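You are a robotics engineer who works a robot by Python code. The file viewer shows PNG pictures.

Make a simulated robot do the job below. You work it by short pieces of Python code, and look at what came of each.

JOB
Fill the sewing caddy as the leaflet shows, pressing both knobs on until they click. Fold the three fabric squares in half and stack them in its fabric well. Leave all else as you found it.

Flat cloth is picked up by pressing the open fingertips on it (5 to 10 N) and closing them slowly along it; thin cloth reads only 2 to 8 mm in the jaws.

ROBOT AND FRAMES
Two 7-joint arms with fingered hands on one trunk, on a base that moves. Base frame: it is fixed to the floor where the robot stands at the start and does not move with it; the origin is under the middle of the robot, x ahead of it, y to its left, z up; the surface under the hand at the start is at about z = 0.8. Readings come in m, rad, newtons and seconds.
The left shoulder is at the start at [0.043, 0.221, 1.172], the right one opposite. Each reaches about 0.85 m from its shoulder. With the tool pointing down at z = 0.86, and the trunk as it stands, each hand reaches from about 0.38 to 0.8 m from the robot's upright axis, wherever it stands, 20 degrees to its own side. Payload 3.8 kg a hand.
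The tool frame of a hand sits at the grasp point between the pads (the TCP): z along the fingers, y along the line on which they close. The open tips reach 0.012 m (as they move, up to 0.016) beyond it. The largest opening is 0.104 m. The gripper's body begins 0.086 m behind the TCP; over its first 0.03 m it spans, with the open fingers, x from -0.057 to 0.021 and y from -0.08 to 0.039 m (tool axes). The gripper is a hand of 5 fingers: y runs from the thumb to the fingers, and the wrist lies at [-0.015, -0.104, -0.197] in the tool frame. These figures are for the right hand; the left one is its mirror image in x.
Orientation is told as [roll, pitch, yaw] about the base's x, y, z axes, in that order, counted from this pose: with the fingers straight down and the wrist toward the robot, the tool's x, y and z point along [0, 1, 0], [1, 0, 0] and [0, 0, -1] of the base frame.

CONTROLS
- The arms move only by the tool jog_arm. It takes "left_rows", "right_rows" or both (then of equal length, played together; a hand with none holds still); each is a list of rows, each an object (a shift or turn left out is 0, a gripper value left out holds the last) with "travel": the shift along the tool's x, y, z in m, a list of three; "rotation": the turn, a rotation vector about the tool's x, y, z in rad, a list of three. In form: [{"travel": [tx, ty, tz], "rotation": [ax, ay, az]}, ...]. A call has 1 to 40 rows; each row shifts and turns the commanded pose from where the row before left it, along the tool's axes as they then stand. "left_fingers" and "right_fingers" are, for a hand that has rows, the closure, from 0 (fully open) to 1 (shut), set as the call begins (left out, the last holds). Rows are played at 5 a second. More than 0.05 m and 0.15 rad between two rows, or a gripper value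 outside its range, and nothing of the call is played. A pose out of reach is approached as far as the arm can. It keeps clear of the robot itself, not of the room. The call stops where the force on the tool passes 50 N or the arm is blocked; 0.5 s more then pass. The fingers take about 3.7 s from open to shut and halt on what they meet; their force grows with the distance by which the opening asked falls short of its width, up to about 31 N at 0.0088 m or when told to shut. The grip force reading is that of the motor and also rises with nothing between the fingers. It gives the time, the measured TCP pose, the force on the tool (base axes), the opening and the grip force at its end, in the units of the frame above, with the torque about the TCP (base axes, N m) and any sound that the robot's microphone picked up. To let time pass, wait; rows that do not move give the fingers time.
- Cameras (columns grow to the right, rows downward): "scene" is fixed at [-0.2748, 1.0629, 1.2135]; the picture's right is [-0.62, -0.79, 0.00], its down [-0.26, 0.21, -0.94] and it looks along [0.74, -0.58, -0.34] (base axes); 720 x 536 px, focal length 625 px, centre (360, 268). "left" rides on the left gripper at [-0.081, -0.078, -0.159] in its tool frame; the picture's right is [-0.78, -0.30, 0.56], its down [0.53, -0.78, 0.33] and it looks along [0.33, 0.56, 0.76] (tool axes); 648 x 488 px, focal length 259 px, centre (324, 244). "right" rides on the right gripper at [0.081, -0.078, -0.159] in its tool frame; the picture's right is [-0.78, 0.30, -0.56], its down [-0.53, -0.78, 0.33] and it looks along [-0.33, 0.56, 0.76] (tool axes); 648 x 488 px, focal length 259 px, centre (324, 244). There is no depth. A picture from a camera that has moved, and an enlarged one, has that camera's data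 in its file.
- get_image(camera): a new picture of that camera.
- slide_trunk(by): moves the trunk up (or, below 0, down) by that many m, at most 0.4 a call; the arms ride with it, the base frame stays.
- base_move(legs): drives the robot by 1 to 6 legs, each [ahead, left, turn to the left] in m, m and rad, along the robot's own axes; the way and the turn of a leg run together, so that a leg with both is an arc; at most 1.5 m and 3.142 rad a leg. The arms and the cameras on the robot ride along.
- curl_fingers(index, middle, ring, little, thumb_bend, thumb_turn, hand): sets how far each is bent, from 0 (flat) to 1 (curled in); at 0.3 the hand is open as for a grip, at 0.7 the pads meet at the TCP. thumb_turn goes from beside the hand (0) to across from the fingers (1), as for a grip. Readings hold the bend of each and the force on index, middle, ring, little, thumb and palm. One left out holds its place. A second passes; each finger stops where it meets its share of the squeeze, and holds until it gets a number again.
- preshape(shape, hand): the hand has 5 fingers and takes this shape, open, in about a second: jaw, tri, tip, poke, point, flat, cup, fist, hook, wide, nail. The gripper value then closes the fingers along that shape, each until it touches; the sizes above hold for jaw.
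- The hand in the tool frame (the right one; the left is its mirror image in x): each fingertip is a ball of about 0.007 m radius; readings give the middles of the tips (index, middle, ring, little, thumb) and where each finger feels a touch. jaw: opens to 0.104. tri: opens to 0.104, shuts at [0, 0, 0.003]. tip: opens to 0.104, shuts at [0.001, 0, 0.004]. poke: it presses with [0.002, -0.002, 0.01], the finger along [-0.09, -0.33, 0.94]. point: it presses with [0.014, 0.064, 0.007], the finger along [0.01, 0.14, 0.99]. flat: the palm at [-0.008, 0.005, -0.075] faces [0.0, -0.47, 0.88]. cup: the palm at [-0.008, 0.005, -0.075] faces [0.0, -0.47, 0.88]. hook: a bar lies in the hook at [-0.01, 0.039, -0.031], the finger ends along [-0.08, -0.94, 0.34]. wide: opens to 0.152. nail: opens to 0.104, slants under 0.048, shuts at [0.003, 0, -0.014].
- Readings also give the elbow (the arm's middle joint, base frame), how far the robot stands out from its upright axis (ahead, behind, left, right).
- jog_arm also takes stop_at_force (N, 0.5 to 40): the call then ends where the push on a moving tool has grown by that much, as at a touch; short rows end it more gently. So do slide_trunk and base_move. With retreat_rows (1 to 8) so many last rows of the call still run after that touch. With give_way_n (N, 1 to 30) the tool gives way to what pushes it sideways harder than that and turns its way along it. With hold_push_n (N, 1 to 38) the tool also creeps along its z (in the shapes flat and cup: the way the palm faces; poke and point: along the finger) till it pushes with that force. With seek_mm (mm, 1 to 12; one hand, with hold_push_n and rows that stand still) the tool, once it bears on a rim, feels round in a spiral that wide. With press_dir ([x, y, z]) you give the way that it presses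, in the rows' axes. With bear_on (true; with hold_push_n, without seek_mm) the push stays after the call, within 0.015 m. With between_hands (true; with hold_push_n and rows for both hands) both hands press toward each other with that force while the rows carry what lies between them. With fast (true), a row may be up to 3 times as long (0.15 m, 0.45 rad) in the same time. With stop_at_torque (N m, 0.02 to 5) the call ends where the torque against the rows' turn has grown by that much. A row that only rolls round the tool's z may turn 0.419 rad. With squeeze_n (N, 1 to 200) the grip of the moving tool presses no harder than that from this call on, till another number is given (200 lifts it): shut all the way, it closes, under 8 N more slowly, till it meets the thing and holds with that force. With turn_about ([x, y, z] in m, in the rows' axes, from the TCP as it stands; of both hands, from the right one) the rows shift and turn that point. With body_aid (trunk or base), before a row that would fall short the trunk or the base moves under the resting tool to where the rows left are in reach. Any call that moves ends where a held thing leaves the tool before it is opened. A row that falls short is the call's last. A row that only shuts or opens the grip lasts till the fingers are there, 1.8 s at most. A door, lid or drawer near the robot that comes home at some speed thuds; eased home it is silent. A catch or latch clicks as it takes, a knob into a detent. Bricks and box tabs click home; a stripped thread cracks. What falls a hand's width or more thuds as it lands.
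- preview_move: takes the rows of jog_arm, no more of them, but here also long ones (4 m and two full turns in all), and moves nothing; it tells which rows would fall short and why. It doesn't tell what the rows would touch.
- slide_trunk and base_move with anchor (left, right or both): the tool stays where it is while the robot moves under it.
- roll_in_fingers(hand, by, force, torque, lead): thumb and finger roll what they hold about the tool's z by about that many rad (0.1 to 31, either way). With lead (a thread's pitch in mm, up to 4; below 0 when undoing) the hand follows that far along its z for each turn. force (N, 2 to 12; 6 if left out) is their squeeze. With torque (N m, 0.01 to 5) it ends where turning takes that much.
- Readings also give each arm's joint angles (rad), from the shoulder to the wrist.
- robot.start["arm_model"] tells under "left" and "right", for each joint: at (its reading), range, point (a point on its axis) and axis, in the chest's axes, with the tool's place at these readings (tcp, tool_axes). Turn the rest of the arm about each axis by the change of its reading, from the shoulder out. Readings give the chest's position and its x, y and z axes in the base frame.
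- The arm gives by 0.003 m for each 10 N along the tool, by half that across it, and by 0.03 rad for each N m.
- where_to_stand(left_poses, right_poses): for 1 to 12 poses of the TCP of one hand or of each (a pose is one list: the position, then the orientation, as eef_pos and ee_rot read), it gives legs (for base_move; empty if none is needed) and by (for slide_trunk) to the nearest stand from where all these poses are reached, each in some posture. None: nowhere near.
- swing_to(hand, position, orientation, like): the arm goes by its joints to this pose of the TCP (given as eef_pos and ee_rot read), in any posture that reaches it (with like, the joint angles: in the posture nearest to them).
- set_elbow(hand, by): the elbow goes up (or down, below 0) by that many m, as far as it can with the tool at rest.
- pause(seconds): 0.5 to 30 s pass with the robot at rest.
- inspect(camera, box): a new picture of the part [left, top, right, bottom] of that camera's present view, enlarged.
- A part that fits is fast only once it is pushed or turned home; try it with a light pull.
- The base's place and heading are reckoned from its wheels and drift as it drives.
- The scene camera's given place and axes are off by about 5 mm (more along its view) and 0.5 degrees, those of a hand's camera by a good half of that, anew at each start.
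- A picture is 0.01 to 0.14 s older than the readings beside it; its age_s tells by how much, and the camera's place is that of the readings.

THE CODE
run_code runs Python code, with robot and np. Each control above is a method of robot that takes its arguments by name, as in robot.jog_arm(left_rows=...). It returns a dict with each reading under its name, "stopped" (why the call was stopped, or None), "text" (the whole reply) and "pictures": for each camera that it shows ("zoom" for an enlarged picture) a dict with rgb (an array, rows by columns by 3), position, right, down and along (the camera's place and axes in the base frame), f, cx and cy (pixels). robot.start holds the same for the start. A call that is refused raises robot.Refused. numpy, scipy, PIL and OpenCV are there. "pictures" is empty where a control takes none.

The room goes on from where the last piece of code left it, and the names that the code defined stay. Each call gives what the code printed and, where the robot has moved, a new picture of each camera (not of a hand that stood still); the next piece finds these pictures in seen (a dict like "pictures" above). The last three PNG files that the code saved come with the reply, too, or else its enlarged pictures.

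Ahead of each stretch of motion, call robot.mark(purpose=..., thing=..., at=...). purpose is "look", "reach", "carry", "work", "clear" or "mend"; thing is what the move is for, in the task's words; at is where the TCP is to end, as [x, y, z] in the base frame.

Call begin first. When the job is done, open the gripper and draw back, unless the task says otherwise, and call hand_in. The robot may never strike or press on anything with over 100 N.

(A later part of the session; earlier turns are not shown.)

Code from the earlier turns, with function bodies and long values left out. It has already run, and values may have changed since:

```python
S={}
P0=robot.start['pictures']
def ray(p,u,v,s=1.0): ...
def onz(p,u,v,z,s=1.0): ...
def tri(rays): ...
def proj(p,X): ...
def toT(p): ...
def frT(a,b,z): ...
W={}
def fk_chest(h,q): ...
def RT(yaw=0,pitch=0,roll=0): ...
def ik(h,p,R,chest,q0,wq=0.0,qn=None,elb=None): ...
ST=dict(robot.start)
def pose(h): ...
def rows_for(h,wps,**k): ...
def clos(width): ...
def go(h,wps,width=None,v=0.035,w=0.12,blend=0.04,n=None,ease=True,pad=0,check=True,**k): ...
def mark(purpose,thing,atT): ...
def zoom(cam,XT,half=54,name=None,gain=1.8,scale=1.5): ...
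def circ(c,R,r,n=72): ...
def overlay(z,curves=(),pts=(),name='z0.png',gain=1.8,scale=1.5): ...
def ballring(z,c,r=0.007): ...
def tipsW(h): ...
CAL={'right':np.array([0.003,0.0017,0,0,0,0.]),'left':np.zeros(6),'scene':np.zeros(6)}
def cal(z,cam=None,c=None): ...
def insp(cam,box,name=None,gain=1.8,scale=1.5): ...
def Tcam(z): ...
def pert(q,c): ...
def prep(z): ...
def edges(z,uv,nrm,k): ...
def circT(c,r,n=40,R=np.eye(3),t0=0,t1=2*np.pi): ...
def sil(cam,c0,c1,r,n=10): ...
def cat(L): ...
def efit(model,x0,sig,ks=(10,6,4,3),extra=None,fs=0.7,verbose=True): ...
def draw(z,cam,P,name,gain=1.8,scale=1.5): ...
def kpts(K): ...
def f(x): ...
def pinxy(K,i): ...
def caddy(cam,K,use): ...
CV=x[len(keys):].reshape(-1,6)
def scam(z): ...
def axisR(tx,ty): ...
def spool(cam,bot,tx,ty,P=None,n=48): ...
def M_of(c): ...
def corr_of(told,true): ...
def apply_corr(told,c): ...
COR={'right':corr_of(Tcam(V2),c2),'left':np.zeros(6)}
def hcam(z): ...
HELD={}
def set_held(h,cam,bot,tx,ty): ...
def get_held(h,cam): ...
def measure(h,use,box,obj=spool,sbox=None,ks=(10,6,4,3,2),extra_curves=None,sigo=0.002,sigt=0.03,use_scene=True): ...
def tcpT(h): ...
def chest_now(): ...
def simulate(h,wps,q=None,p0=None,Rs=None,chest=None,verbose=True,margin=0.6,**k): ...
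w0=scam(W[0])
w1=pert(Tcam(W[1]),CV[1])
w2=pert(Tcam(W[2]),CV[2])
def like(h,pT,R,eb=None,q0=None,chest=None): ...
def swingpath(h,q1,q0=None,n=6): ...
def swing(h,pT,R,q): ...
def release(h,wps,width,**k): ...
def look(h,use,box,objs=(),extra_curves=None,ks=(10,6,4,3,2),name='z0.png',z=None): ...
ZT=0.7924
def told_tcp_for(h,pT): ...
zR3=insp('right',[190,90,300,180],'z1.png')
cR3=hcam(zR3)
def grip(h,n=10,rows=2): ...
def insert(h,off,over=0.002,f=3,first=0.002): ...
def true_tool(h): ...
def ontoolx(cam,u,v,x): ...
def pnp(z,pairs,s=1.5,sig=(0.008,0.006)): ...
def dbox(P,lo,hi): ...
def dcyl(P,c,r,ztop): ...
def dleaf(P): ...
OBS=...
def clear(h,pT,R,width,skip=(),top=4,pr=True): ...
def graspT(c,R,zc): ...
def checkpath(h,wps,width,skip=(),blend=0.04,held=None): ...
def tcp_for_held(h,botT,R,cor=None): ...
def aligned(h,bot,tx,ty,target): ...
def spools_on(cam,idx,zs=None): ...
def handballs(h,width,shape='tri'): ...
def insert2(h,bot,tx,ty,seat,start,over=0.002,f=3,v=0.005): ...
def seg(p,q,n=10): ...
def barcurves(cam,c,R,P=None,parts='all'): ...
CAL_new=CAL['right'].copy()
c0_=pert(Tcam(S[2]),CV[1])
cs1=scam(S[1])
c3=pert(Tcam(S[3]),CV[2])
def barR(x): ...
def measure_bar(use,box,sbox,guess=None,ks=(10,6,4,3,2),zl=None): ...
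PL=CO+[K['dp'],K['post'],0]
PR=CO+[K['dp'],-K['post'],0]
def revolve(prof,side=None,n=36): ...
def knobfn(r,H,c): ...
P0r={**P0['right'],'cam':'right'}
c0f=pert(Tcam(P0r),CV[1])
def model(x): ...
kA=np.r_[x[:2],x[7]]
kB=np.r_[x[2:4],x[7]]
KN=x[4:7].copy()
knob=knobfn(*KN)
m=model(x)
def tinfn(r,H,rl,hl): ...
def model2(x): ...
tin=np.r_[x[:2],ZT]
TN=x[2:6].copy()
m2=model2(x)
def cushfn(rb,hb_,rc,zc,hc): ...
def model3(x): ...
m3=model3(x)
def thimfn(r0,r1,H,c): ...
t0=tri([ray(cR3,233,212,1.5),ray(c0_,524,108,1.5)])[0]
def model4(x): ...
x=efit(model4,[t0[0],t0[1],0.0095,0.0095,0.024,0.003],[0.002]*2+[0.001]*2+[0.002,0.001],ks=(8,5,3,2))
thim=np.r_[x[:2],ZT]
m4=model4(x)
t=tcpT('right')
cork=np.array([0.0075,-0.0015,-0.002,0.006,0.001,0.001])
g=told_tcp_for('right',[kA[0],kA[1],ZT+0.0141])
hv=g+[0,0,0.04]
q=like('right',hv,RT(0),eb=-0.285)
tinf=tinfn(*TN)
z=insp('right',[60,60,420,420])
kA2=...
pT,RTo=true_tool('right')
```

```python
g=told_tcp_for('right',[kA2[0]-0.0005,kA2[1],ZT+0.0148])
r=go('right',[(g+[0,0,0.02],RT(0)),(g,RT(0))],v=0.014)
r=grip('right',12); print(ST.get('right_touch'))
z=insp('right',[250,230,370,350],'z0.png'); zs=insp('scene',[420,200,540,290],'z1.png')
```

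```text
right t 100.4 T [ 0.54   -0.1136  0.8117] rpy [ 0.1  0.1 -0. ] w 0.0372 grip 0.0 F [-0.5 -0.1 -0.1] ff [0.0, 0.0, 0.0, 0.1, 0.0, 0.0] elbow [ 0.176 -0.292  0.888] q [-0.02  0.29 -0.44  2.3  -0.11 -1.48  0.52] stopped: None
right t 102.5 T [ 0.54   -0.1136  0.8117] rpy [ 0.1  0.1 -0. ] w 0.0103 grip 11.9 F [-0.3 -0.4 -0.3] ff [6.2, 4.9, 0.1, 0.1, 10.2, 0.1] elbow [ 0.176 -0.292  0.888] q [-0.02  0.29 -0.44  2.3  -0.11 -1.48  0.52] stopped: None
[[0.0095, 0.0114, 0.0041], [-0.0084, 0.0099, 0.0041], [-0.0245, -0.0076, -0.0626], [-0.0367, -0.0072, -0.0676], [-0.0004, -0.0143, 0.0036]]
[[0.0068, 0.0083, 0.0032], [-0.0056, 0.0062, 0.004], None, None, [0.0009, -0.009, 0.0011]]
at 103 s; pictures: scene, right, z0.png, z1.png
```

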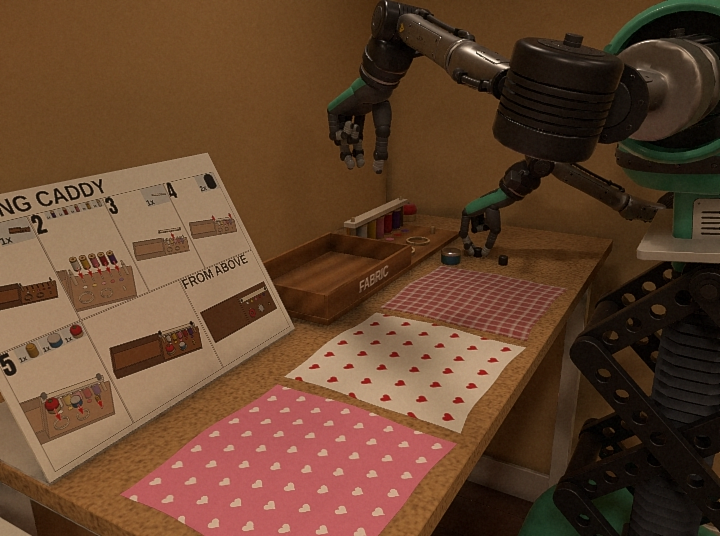

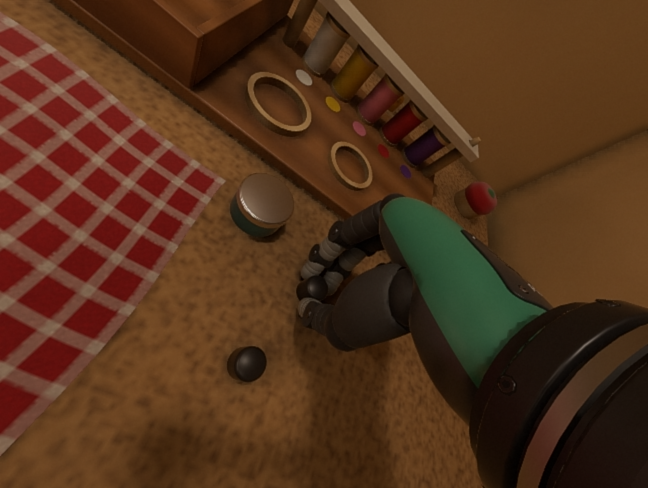

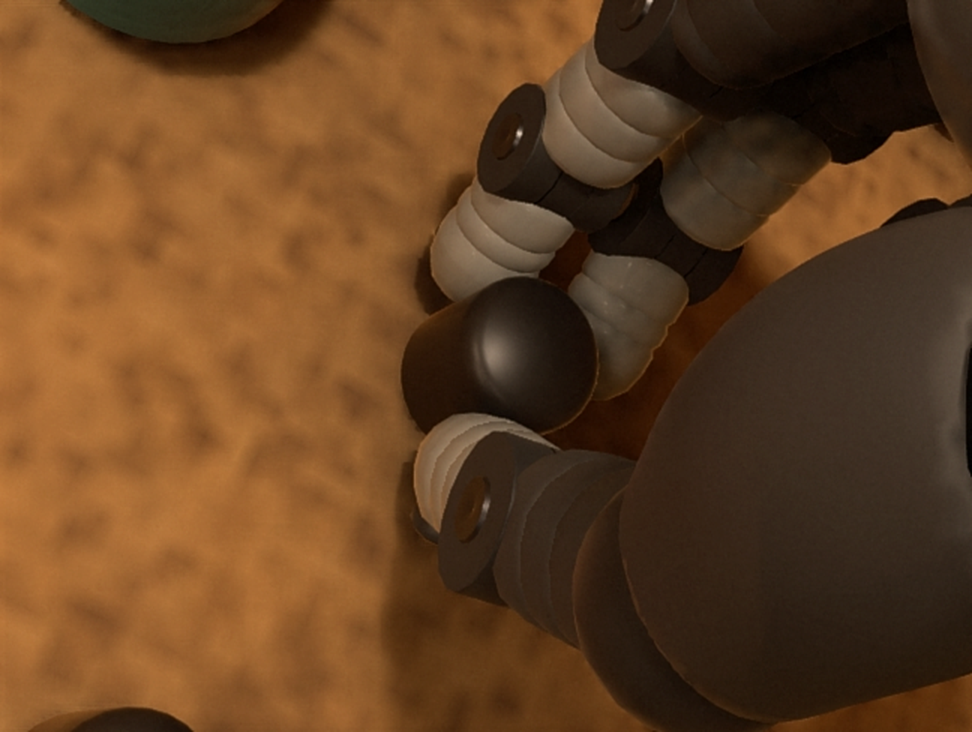

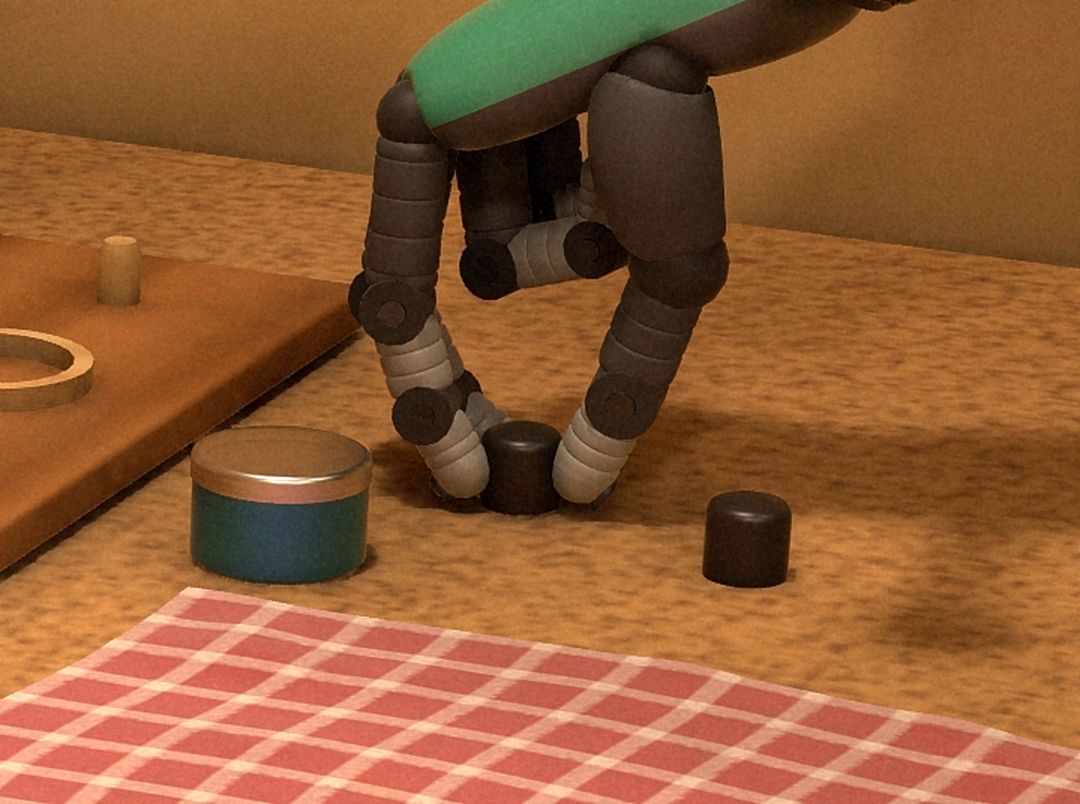

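```python
cam=hcam(z); cs=scam(zs)
b=efit(lambda x:[(zz,cc,*knob(cc,x,0,0)) for zz,cc in((z,cam),(zs,cs))],kA,[0.002,0.002,0.0005],ks=(10,6,4,3)); print(b); set_held('right',cam,b,0,0)
corR=np.array([0.0103,-0.002,0.0,0.006,0.001,0.001])
tg=tcp_for_held('right',np.r_[PR[:2],0.8875],RT(0),corR); t=tcpT('right'); print(tg)
wps=[(t+[0.005,0,0.06],RT(0)),(tg+[-0.06,0.015,0.022],RT(0)),(tg+[0,0,0.014],RT(0)),(tg,RT(0))]
m=checkpath('right',wps,0.015); q=simulate('right',wps); 
cp_,CR_=chest_now(); eb=toT(CR_@fk_chest('right',q)[2][3]+cp_)[1]
if eb>-0.33:
    mark('carry','first knob',tg-[0,0,0.016])
    r=go('right',wps,v=0.04)
    COR['right']=corR.copy()
    bot,tx,ty=measure('right',['dyel','dpink','dred','dpur','ringS'],[60,170,390,488],obj=knob,sbox=[345,170,455,252],sigt=0.03)
    print('off',np.r_[PR[:2],0.871]-bot)
```

```text
edge fit: n 86 median 1.55 inliers 0.38
[ 0.5469 -0.1109  0.7933]
[ 0.7687 -0.2072  0.9016]
path clearance [('postR', 0.0069, [0.769, -0.207, 0.902]), ('bar', 0.015, [0.769, -0.207, 0.902]), ('tin', 0.0267, [0.54, -0.114, 0.816]), ('pur', 0.0295, [0.769, -0.207, 0.902])]
sim q [ 0.78  0.41 -0.4   1.57  0.39 -1.43  0.37] elbow [ 0.378 -0.327  0.974] b range -0.327 -0.263 zmin 0.883 err 0.0
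right t 105.0 T [ 0.769  -0.2066  0.9025] rpy [-0.2  0.1  0.1] w 0.011 grip 12.2 F [ 0.1 -0.3 -0.3] ff [8.4, 7.2, 0.0, 0.0, 10.8, 0.0] elbow [ 0.375 -0.275  0.952] q [ 0.72  0.21 -0.19  1.57  0.2  -1.49  0.18] stopped: None
edge fit: n 208 median 0.17 inliers 1.0
edge fit: n 297 median 0.21 inliers 0.94
held bottom [ 0.7786 -0.206   0.8902] tilt deg [ 1.3 -0.1] cor [ 0.0097 -0.0008  0.0009  0.0044 -0.0002  0.0013]
off [ 0.0002 -0.0019 -0.0192]
at 105 s; pictures: scene, right, z0.png, z1.png
```

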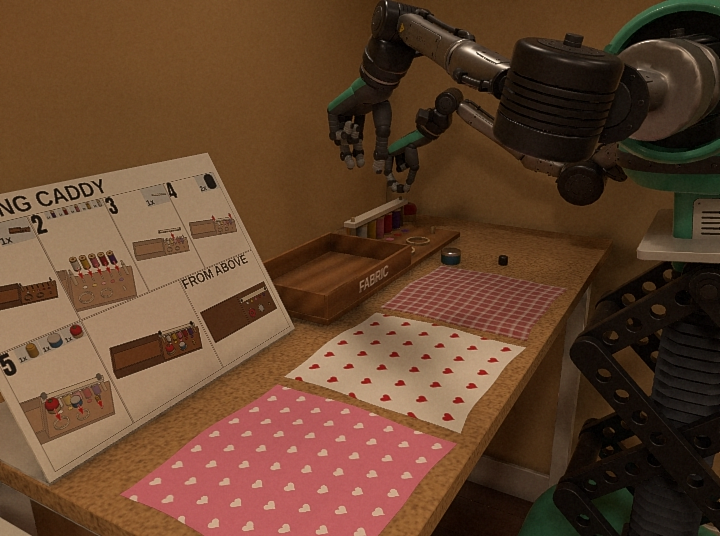

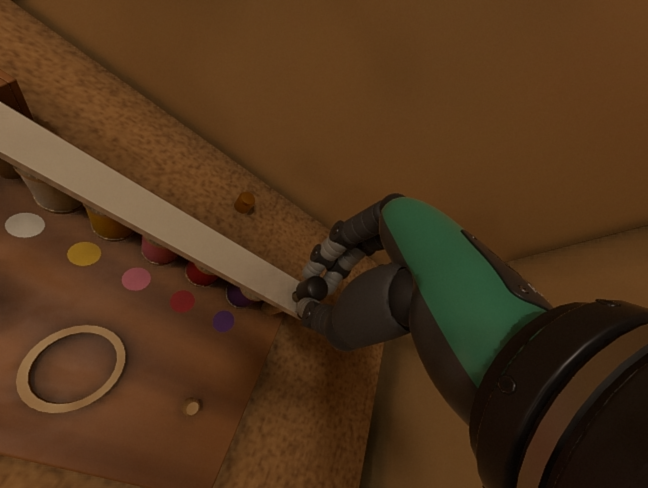

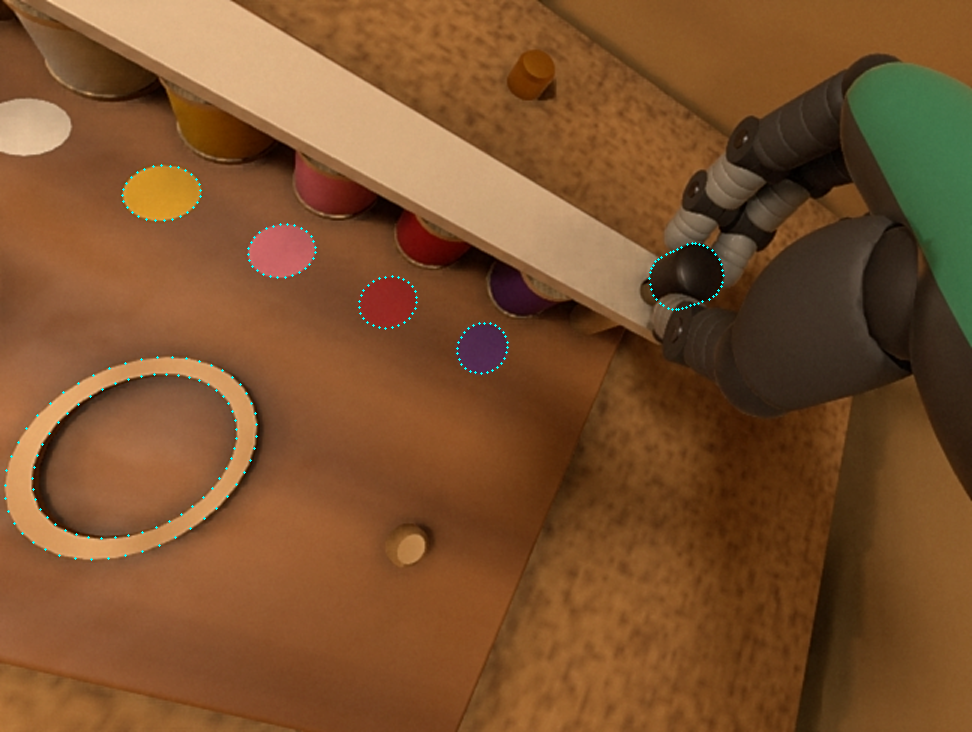

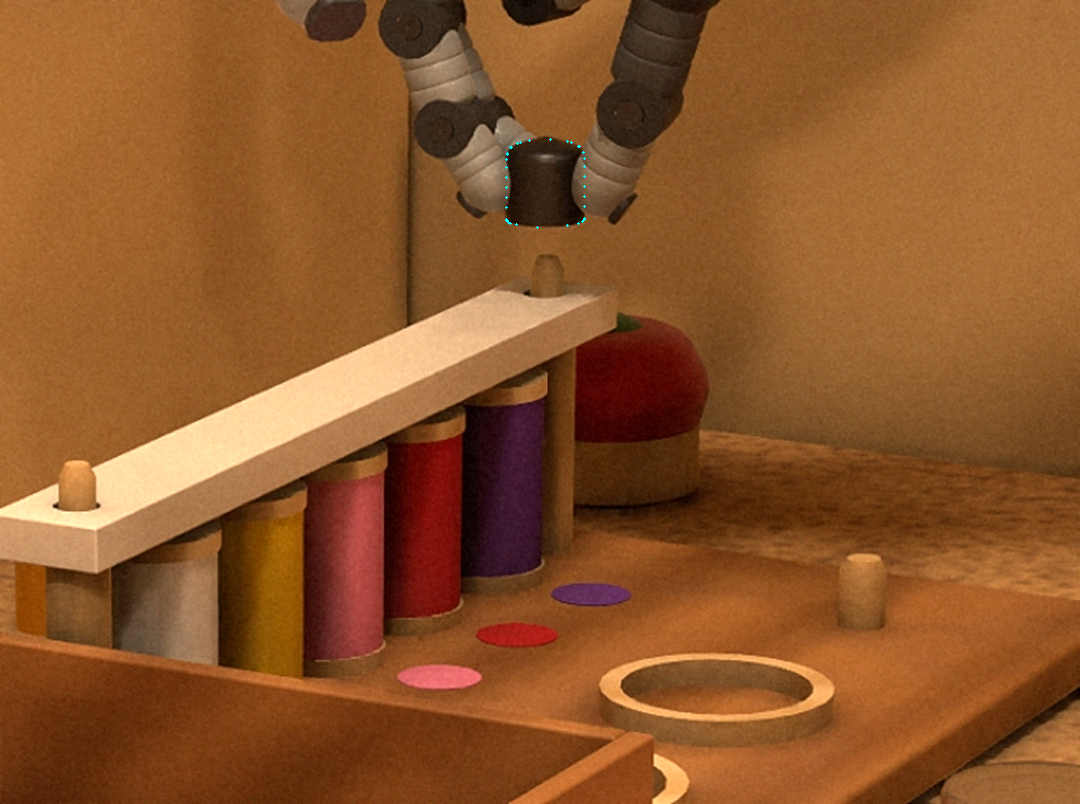

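```python
def heard(r): print([l for l in r['text'].split('\n') if any(w in l.lower() for w in('sound','click','heard','micro','thud'))])
t=tcpT('right'); z0k=t[2]; b0k=bot[2]
r=go('right',[(t+[0.0002,-0.0018,-0.004],None),(t+[0.0002,-0.0018,-0.0205],None)],v=0.003,blend=0.001,ease=False,stop_at_force=4); heard(r)
print('knob bottom about',b0k+tcpT('right')[2]-z0k)
zs=insp('scene',[345,170,455,252],'z0.png')
```

```text
right t 107.4 T [ 0.7689 -0.2081  0.8847] rpy [-0.3 -0.3  0.1] w 0.0099 grip 12.3 F [-0.4  0.1  1.4] ff [8.2, 7.2, 0.1, 0.0, 10.6, 0.1] elbow [ 0.368 -0.276  0.946] q [ 0.68  0.21 -0.19  1.56  0.19 -1.44  0.18] stopped: stopped in row 7 (right hand): the force on the tool changed by as much as was asked; the commanded pose now lies on the row's line, as far along as the tool got
['heard: snap']
['heard: snap']
knob bottom about 0.8723858370676582
at 107 s; pictures: scene, right, z0.png
```

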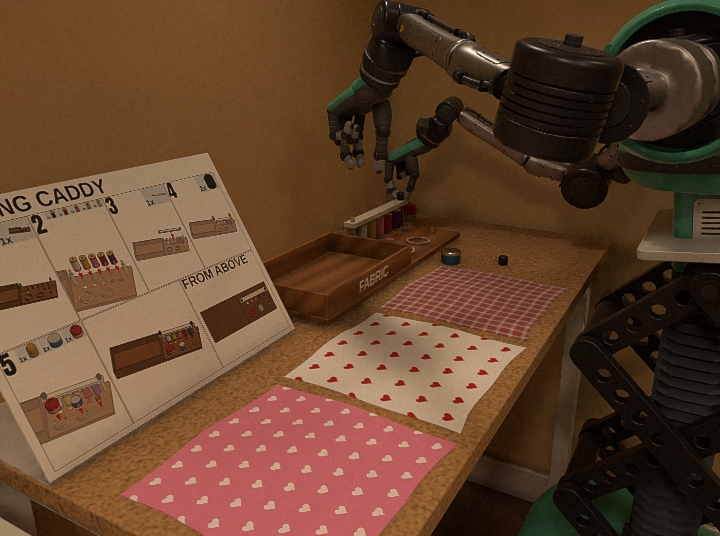

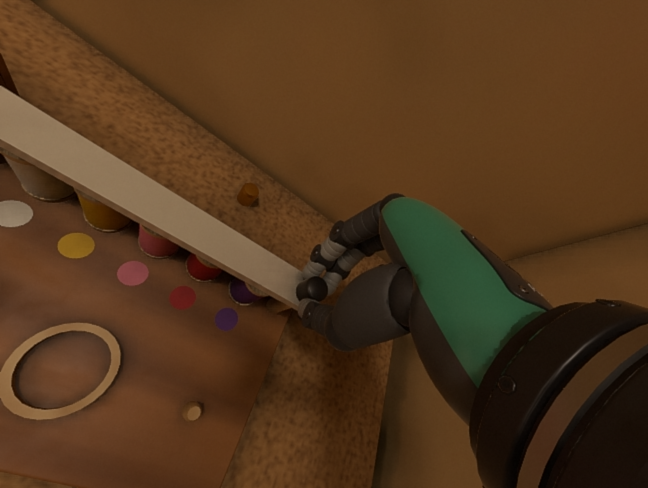

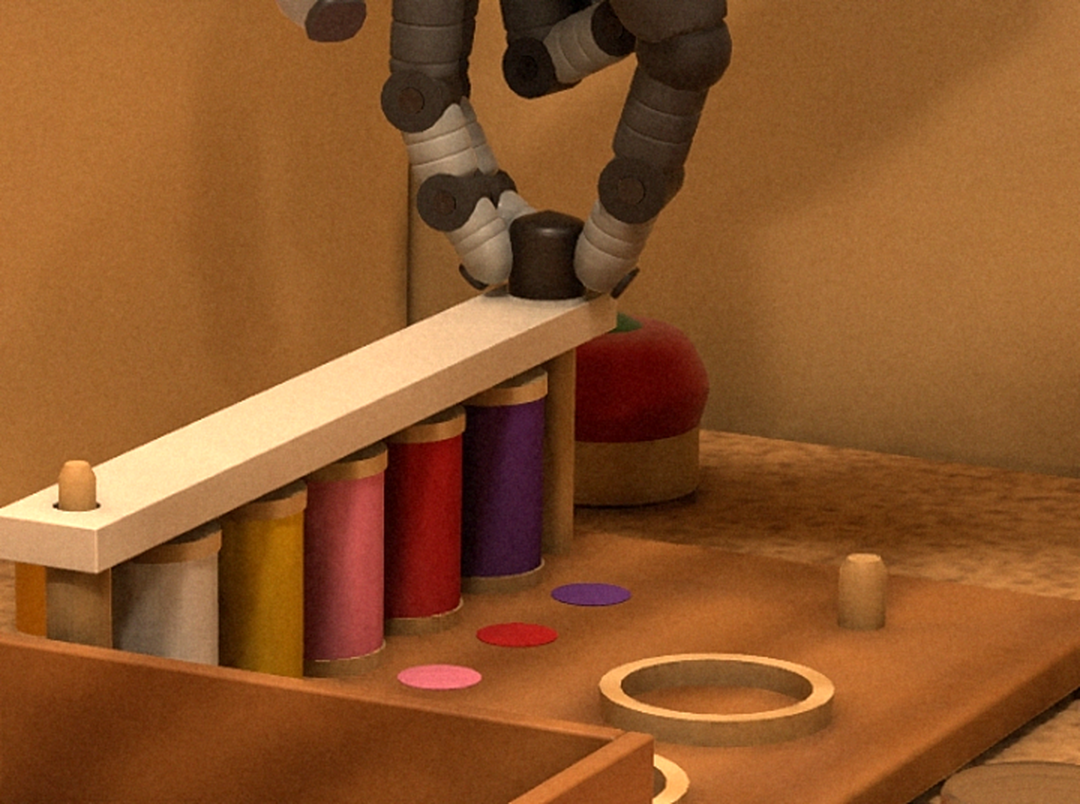

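```python
t=tcpT('right'); mark('work','first knob',t+[0,0,0.002])
r=go('right',[(t+[0,0,0.003],None)],n=5,ease=False,stop_at_force=2.5); heard(r); print(tcpT('right')-t)
zs2=insp('scene',[345,170,455,252],'z0.png')
```

```text
right t 109.0 T [ 0.7691 -0.208   0.885 ] rpy [-0.3 -0.3 -0. ] w 0.0099 grip 12.1 F [-1.2 -0.2  0.4] ff [7.4, 6.9, 0.0, 0.0, 10.6, 0.0] elbow [ 0.368 -0.276  0.946] q [ 0.68  0.21 -0.19  1.56  0.19 -1.44  0.18] stopped: stopped in row 5 (right hand): the force on the tool changed by as much as was asked; the commanded pose now lies on the row's line, as far along as the tool got
[]
[0.0001 0.0001 0.0003]
at 109 s; pictures: scene, z0.png
```

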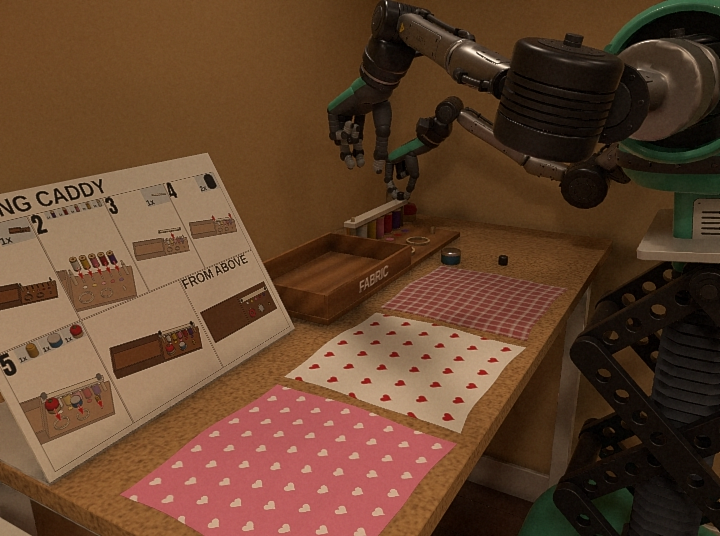

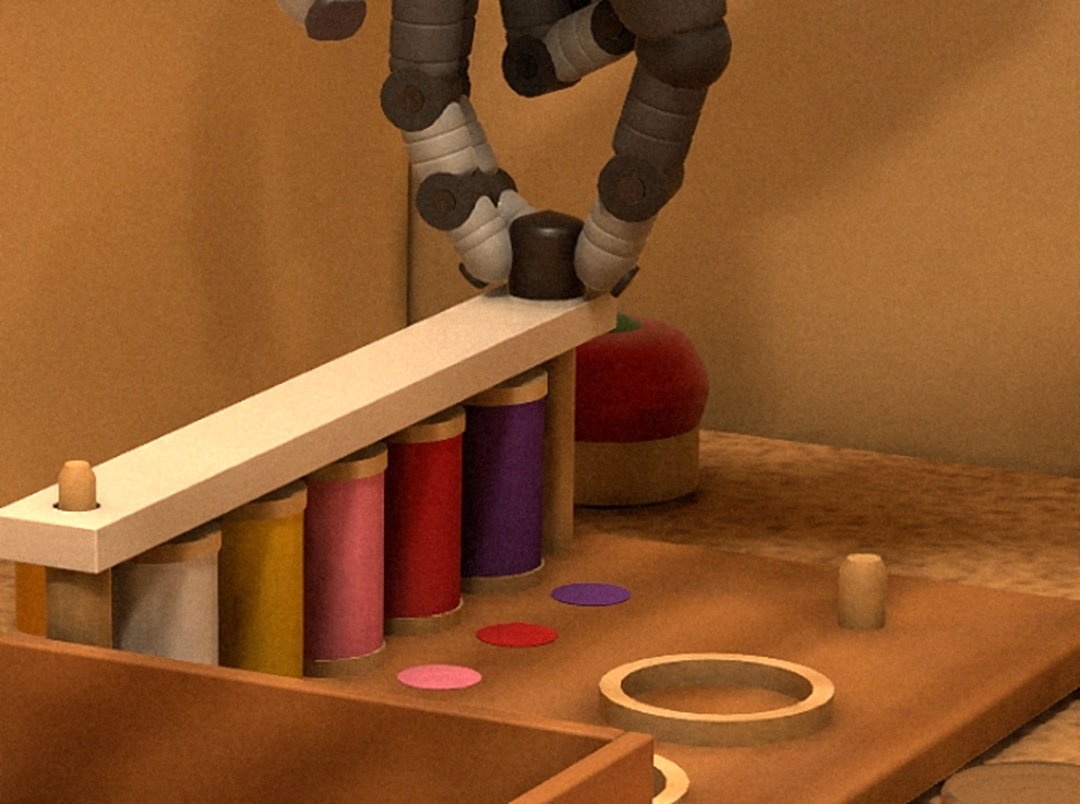

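```python
OBS['postR']=lambda P:dcyl(P,PR,0.0095,0.8905)
t=tcpT('right'); mark('clear','first knob',t+[-0.04,0.01,0.035])
r=release('right',[(t+[0,0,0.03],None),(t+[-0.05,0.012,0.038],None)],0.036,v=0.025,blend=0.012)
cork=np.array([0.0068,0.002,-0.005,0.0046,0.0012,0.0002]); COR['right']=cork.copy()
g=told_tcp_for('right',[kB[0],kB[1],ZT+0.0148]); hv=g+[0,0,0.036]; Rk=RT(-20)
q=like('right',hv,Rk,eb=-0.285); swingpath('right',q)
mark('reach','second knob',g)
r=swing('right',hv,Rk,q)
z=insp('right',[60,40,420,400])
cam,(kB2,)=look('right',['ringS','ringL'],None,[(knob,kB,0.0003)],z=z,extra_curves=lambda c:[knob(c,kB,0,0),tinf(c,tin+[0,0,0.0005],0,0)],ks=(10,6,4,3,2))
print(true_tool('right')[0])
```

```text
right t 111.8 T [ 0.7188 -0.1967  0.9234] rpy [-0.2 -0.4 -0. ] w 0.0338 grip 0.1 F [-0.1  0.2  0. ] ff [0.0, 0.0, 0.1, 0.1, 0.1, 0.0] elbow [ 0.351 -0.28   0.934] q [ 0.61  0.22 -0.19  1.83  0.19 -1.62  0.23] stopped: None
like [ 0.02  0.29 -0.74  2.45 -0.45 -1.85  0.94] err 0.0 elbow [ 0.183 -0.285  0.886]
   [ 0.719 -0.197  0.923] [ 0.35  -0.28   0.934]
   [ 0.677 -0.176  0.892] [ 0.32  -0.281  0.916]
   [ 0.631 -0.153  0.868] [ 0.288 -0.282  0.903]
   [ 0.581 -0.13   0.853] [ 0.254 -0.283  0.893]
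   [ 0.529 -0.108  0.846] [ 0.219 -0.284  0.887]
   [ 0.476 -0.09   0.849] [ 0.183 -0.285  0.886]
right t 113.5 T [ 0.4758 -0.0901  0.8481] rpy [  0.1  -0.1 -20.2] w 0.0338 grip 0.1 F [ 0.1 -0.3 -0.5] ff [0.0, 0.1, 0.1, 0.0, 0.1, 0.0] elbow [ 0.176 -0.279  0.885] q [-0.01  0.27 -0.73  2.45 -0.48 -1.84  0.92] stopped: None
edge fit: n 283 median 0.13 inliers 0.98
edge fit: n 46 median 0.11 inliers 0.91
obj [ 0.4823 -0.0873  0.7926]
cor [ 0.004   0.0011 -0.0054  0.0038  0.0005  0.0001]
[ 0.4797 -0.0885  0.8423]
at 114 s; pictures: scene, right, z0.png
```

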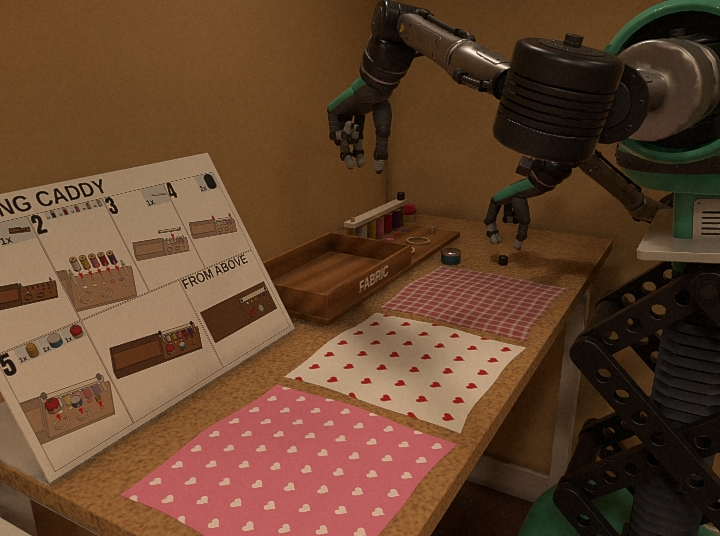

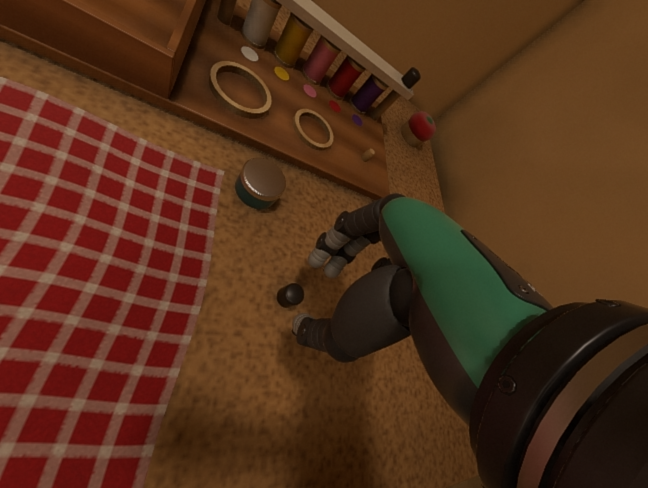

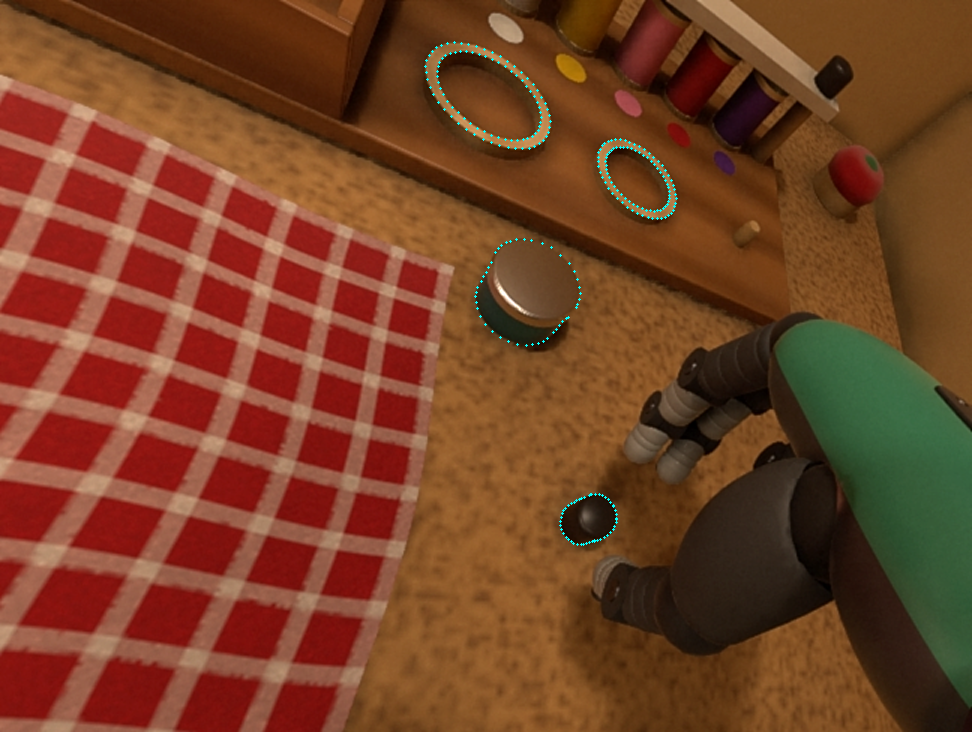

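```python
held_knob=HELD['right']
g=told_tcp_for('right',[kB2[0]-0.0005,kB2[1],ZT+0.0148])
r=go('right',[(g+[0,0,0.02],Rk),(g,Rk)],v=0.014)
r=grip('right',12); print(ST.get('right_touch'))
assert 0.007<ST['right_width']<0.016
corL=np.array([0.0105,0.003,0.0009,0.0055,0.002,0.0012])
tg=tcp_for_held('right',np.r_[PL[:2],0.8885],RT(0),corL); t=tcpT('right'); print(tg)
wps=[(t+[0.015,0,0.055],Rk),(tg+[-0.06,-0.02,0.022],RT(-3)),(tg+[0,0,0.014],RT(0)),(tg,RT(0))]
m=checkpath('right',wps,0.015); q=simulate('right',wps)
mark('carry','second knob',tg-[0,0,0.017])
r=go('right',wps,v=0.04)
COR['right']=corL.copy()
bot,tx,ty=measure('right',['dwh','dyel','dpink','dred','dpur','ringS','ringL'],[170,240,420,488],obj=knob,sbox=[305,180,415,262],sigt=0.03)
print('off',np.r_[PL[:2],0.871]-bot)
```

```text
right t 114.8 T [ 0.4781 -0.089   0.8127] rpy [  0.   0. -20.] w 0.0338 grip 0.0 F [ 0.2 -0.1  0.4] ff [0.0, 0.1, 0.0, 0.1, 0.0, 0.1] elbow [ 0.163 -0.288  0.888] q [-0.06  0.3  -0.72  2.37 -0.48 -1.72  0.97] stopped: None
right t 116.3 T [ 0.4781 -0.0891  0.813 ] rpy [  0.   0. -20.] w 0.011 grip 11.8 F [-0.3  0.1  0.4] ff [6.3, 5.3, 0.0, 0.1, 10.9, 0.0] elbow [ 0.163 -0.288  0.888] q [-0.06  0.3  -0.72  2.37 -0.48 -1.72  0.97] stopped: None
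[[0.0086, 0.0144, 0.0038], [-0.0082, 0.0109, 0.0038], [-0.0251, -0.0075, -0.059], [-0.0354, -0.0083, -0.0654], [0.001, -0.0119, 0.0026]]
[[0.0053, 0.0097, 0.0043], [-0.0048, 0.0085, 0.005], None, None, [0.0007, -0.0072, 0.0029]]
[0.769  0.0149 0.901 ]
path clearance [('postL', 0.0045, [0.769, 0.015, 0.901]), ('bar', 0.0131, [0.769, 0.015, 0.901]), ('wh', 0.0275, [0.769, 0.015, 0.901]), ('well right', 0.0395, [0.769, 0.015, 0.901])]
sim q [ 1.1   0.12 -0.95  1.31  0.36 -1.43  0.85] elbow [ 0.444 -0.234  1.026] b range -0.279 -0.188 zmin 0.88 err 0.0
right t 119.0 T [0.7682 0.0161 0.901 ] rpy [-0.3  0.3  0.2] w 0.0099 grip 11.8 F [0.  0.3 0.6] ff [7.8, 5.9, 0.0, 0.1, 12.3, 0.1] elbow [ 0.436 -0.219  1.013] q [ 1.04  0.07 -0.84  1.31  0.26 -1.45  0.78] stopped: None
edge fit: n 326 median 0.13 inliers 1.0
edge fit: n 413 median 0.15 inliers 0.97
held bottom [0.7783 0.0201 0.8869] tilt deg [0.2 0.6] cor [0.0094 0.0031 0.0007 0.0034 0.0032 0.0001]
off [ 0.0005 -0.0003 -0.0159]
at 119 s; pictures: scene, right, z0.png, z1.png
```

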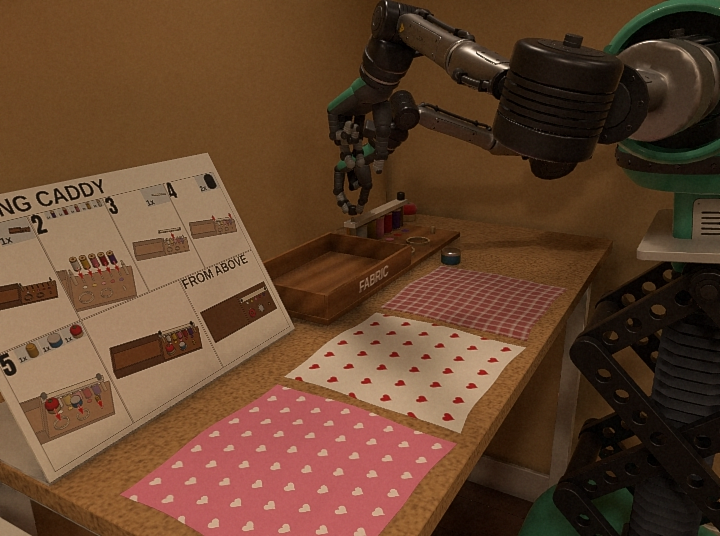

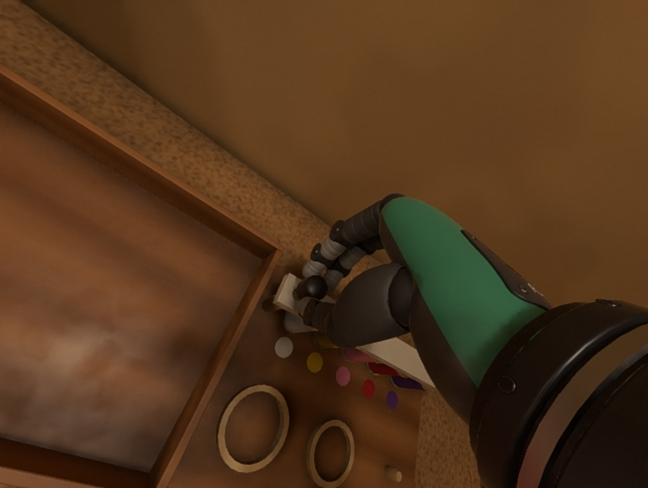

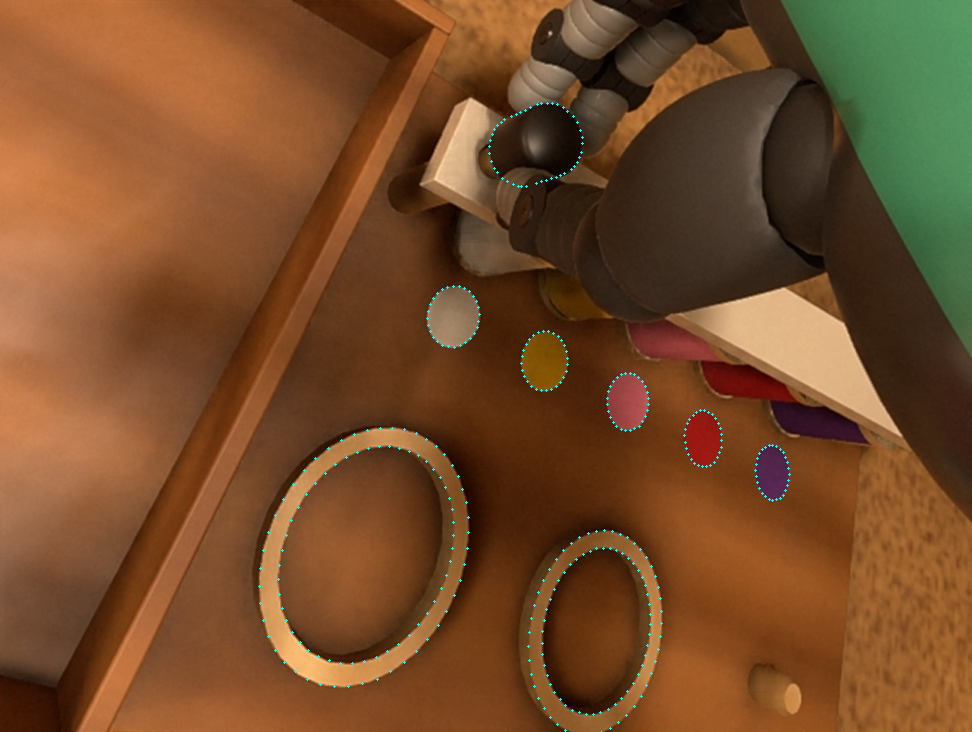

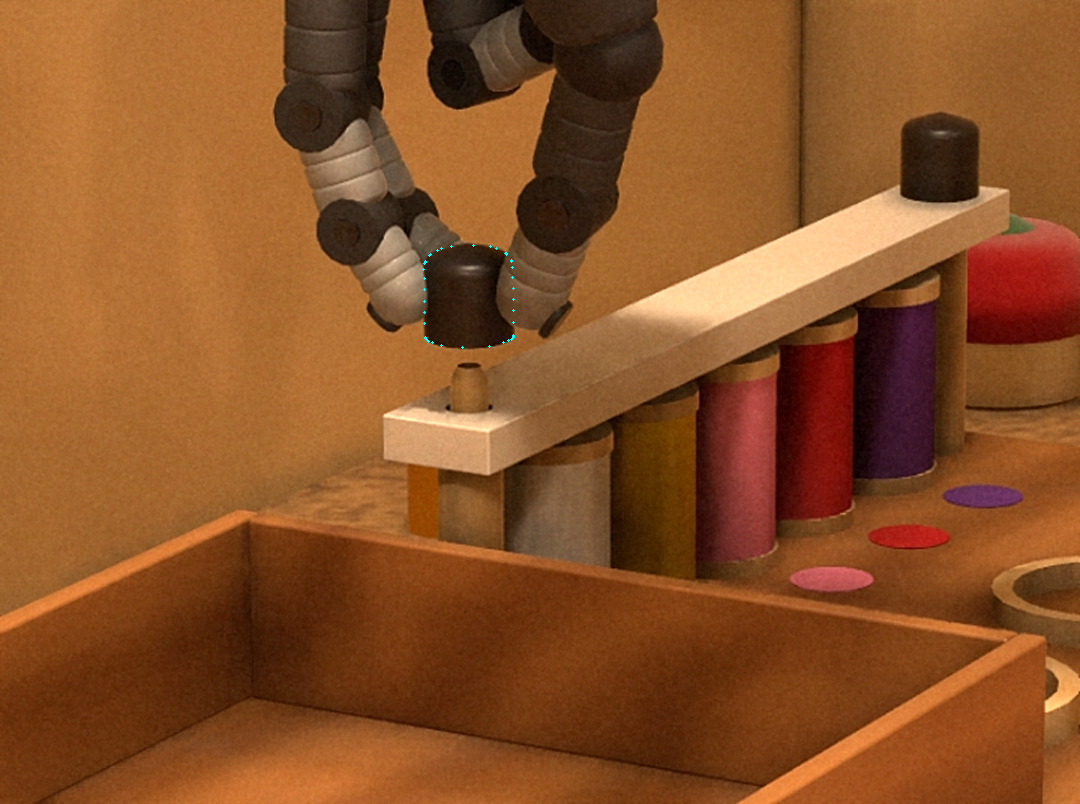

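```python
t=tcpT('right'); z0k=t[2]; b0k=bot[2]; mark('work','second knob',t-[0,0,0.016])
r=go('right',[(t+[0.0004,-0.0003,-0.003],None),(t+[0.0004,-0.0003,-0.0175],None)],v=0.003,blend=0.001,ease=False,stop_at_force=5); heard(r)
print('knob bottom about',b0k+tcpT('right')[2]-z0k)
zs=insp('scene',[305,180,415,262],'z0.png')
```

```text
right t 120.5 T [0.7689 0.0152 0.8855] rpy [-0.2  0.   0.1] w 0.0103 grip 12.2 F [-0.4 -0.3  3.3] ff [7.7, 6.1, 0.0, 0.1, 13.0, 0.1] elbow [ 0.432 -0.22   1.007] q [ 1.02  0.07 -0.85  1.29  0.25 -1.42  0.78] stopped: None
['heard: snap']
['heard: snap']
knob bottom about 0.8714341019506999
at 121 s; pictures: scene, right, z0.png
```

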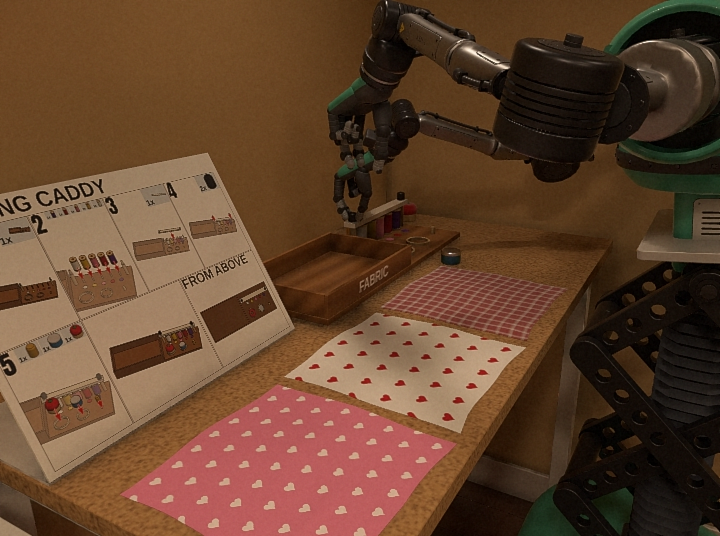

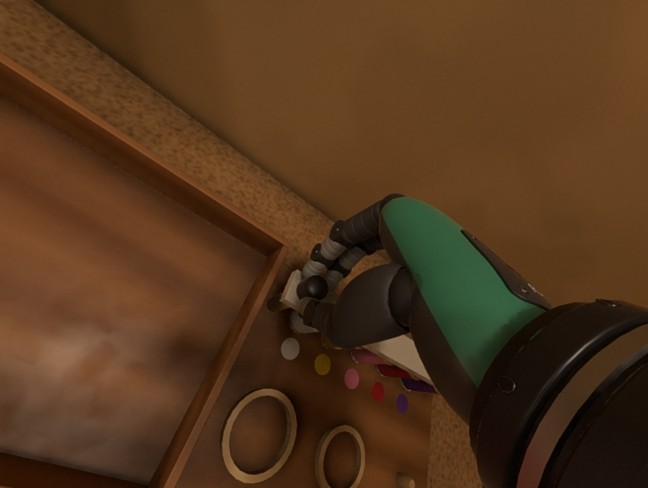

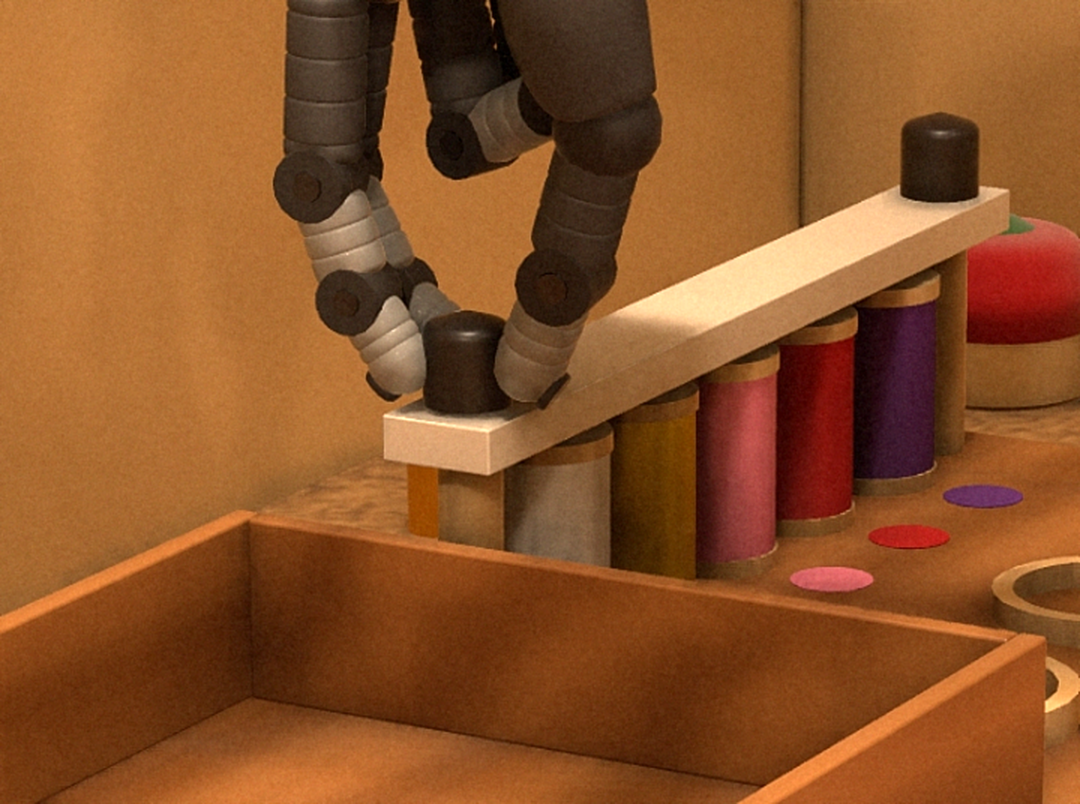

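```python
t=tcpT('right')
r=go('right',[(t+[0,0,0.005],None)],n=7,ease=False,stop_at_force=5.5); heard(r); print(tcpT('right')-t)
OBS['postL']=lambda P:dcyl(P,PL,0.0095,0.8905)
for cd in [(-25,0,0),(-35,0,0),(-30,4,0),(-35,5,0),(-45,3,0),(-25,6,0)]:
    R=RT(*cd); p=graspT(thim,R,ZT+0.0135); q,e,pts=ik('right',frT(*(p-[0.012,-0.001,0])),R,chest_now(),np.array([0.95,0.15,-0.56,1.0,-0.15,-1.13,0.9]),wq=0.001)
    print(cd,'ik',round(e,4),q.round(2),'elbow',toT(pts[3]).round(3)); clear('right',p,R,0.032,skip=('thimble',))
zs=insp('scene',[305,180,415,262],'z0.png')
```

```text
right t 122.2 T [0.7687 0.015  0.8861] rpy [-0.2  0.2  0.1] w 0.0099 grip 11.8 F [-1.1  0.2 -2.7] ff [7.7, 5.4, 0.0, 0.0, 11.8, 0.0] elbow [ 0.432 -0.22   1.007] q [ 1.02  0.07 -0.85  1.3   0.25 -1.42  0.78] stopped: None
[]
[-0.0002 -0.0001  0.0006]
(-25, 0, 0) ik 0.0 [ 1.11 -0.04 -0.53  0.64 -0.07 -1.13  0.88] elbow [ 0.448 -0.195  1.033]
   [('back wall', 0.005), ('bar', 0.0356), ('pink', 0.0374), ('red', 0.0375)]
(-35, 0, 0) ik 0.0 [ 1.19 -0.11 -0.53  0.46 -0.14 -1.15  1.08] elbow [ 0.457 -0.175  1.057]
   [('back wall', 0.007), ('bar', 0.0391), ('pink', 0.0392), ('red', 0.0429)]
(-30, 4, 0) ik 0.0 [ 1.08 -0.05 -0.56  0.68 -0.17 -1.15  1.03] elbow [ 0.443 -0.192  1.025]
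   [('back wall', 0.0081), ('bar', 0.0342), ('pink', 0.0344), ('red', 0.0377)]
(-35, 5, 0) ik 0.0 [ 1.11 -0.08 -0.58  0.61 -0.22 -1.17  1.14] elbow [ 0.446 -0.182  1.033]
   [('back wall', 0.0097), ('bar', 0.0342), ('pink', 0.0349), ('red', 0.0401)]
(-45, 3, 0) ik 0.0025 [ 1.32 -0.2  -0.69  0.19 -0.12 -1.11  1.34] elbow [ 0.462 -0.145  1.091]
   [('back wall', 0.0115), ('bar', 0.0372), ('pink', 0.0405), ('red', 0.046)]
(-25, 6, 0) ik 0.0 [ 1.02 -0.   -0.58  0.79 -0.15 -1.12  0.96] elbow [ 0.435 -0.205  1.01 ]
   [('back wall', 0.0087), ('bar', 0.0309), ('pink', 0.0319), ('red', 0.0335)]
at 122 s; pictures: scene, z0.png
```

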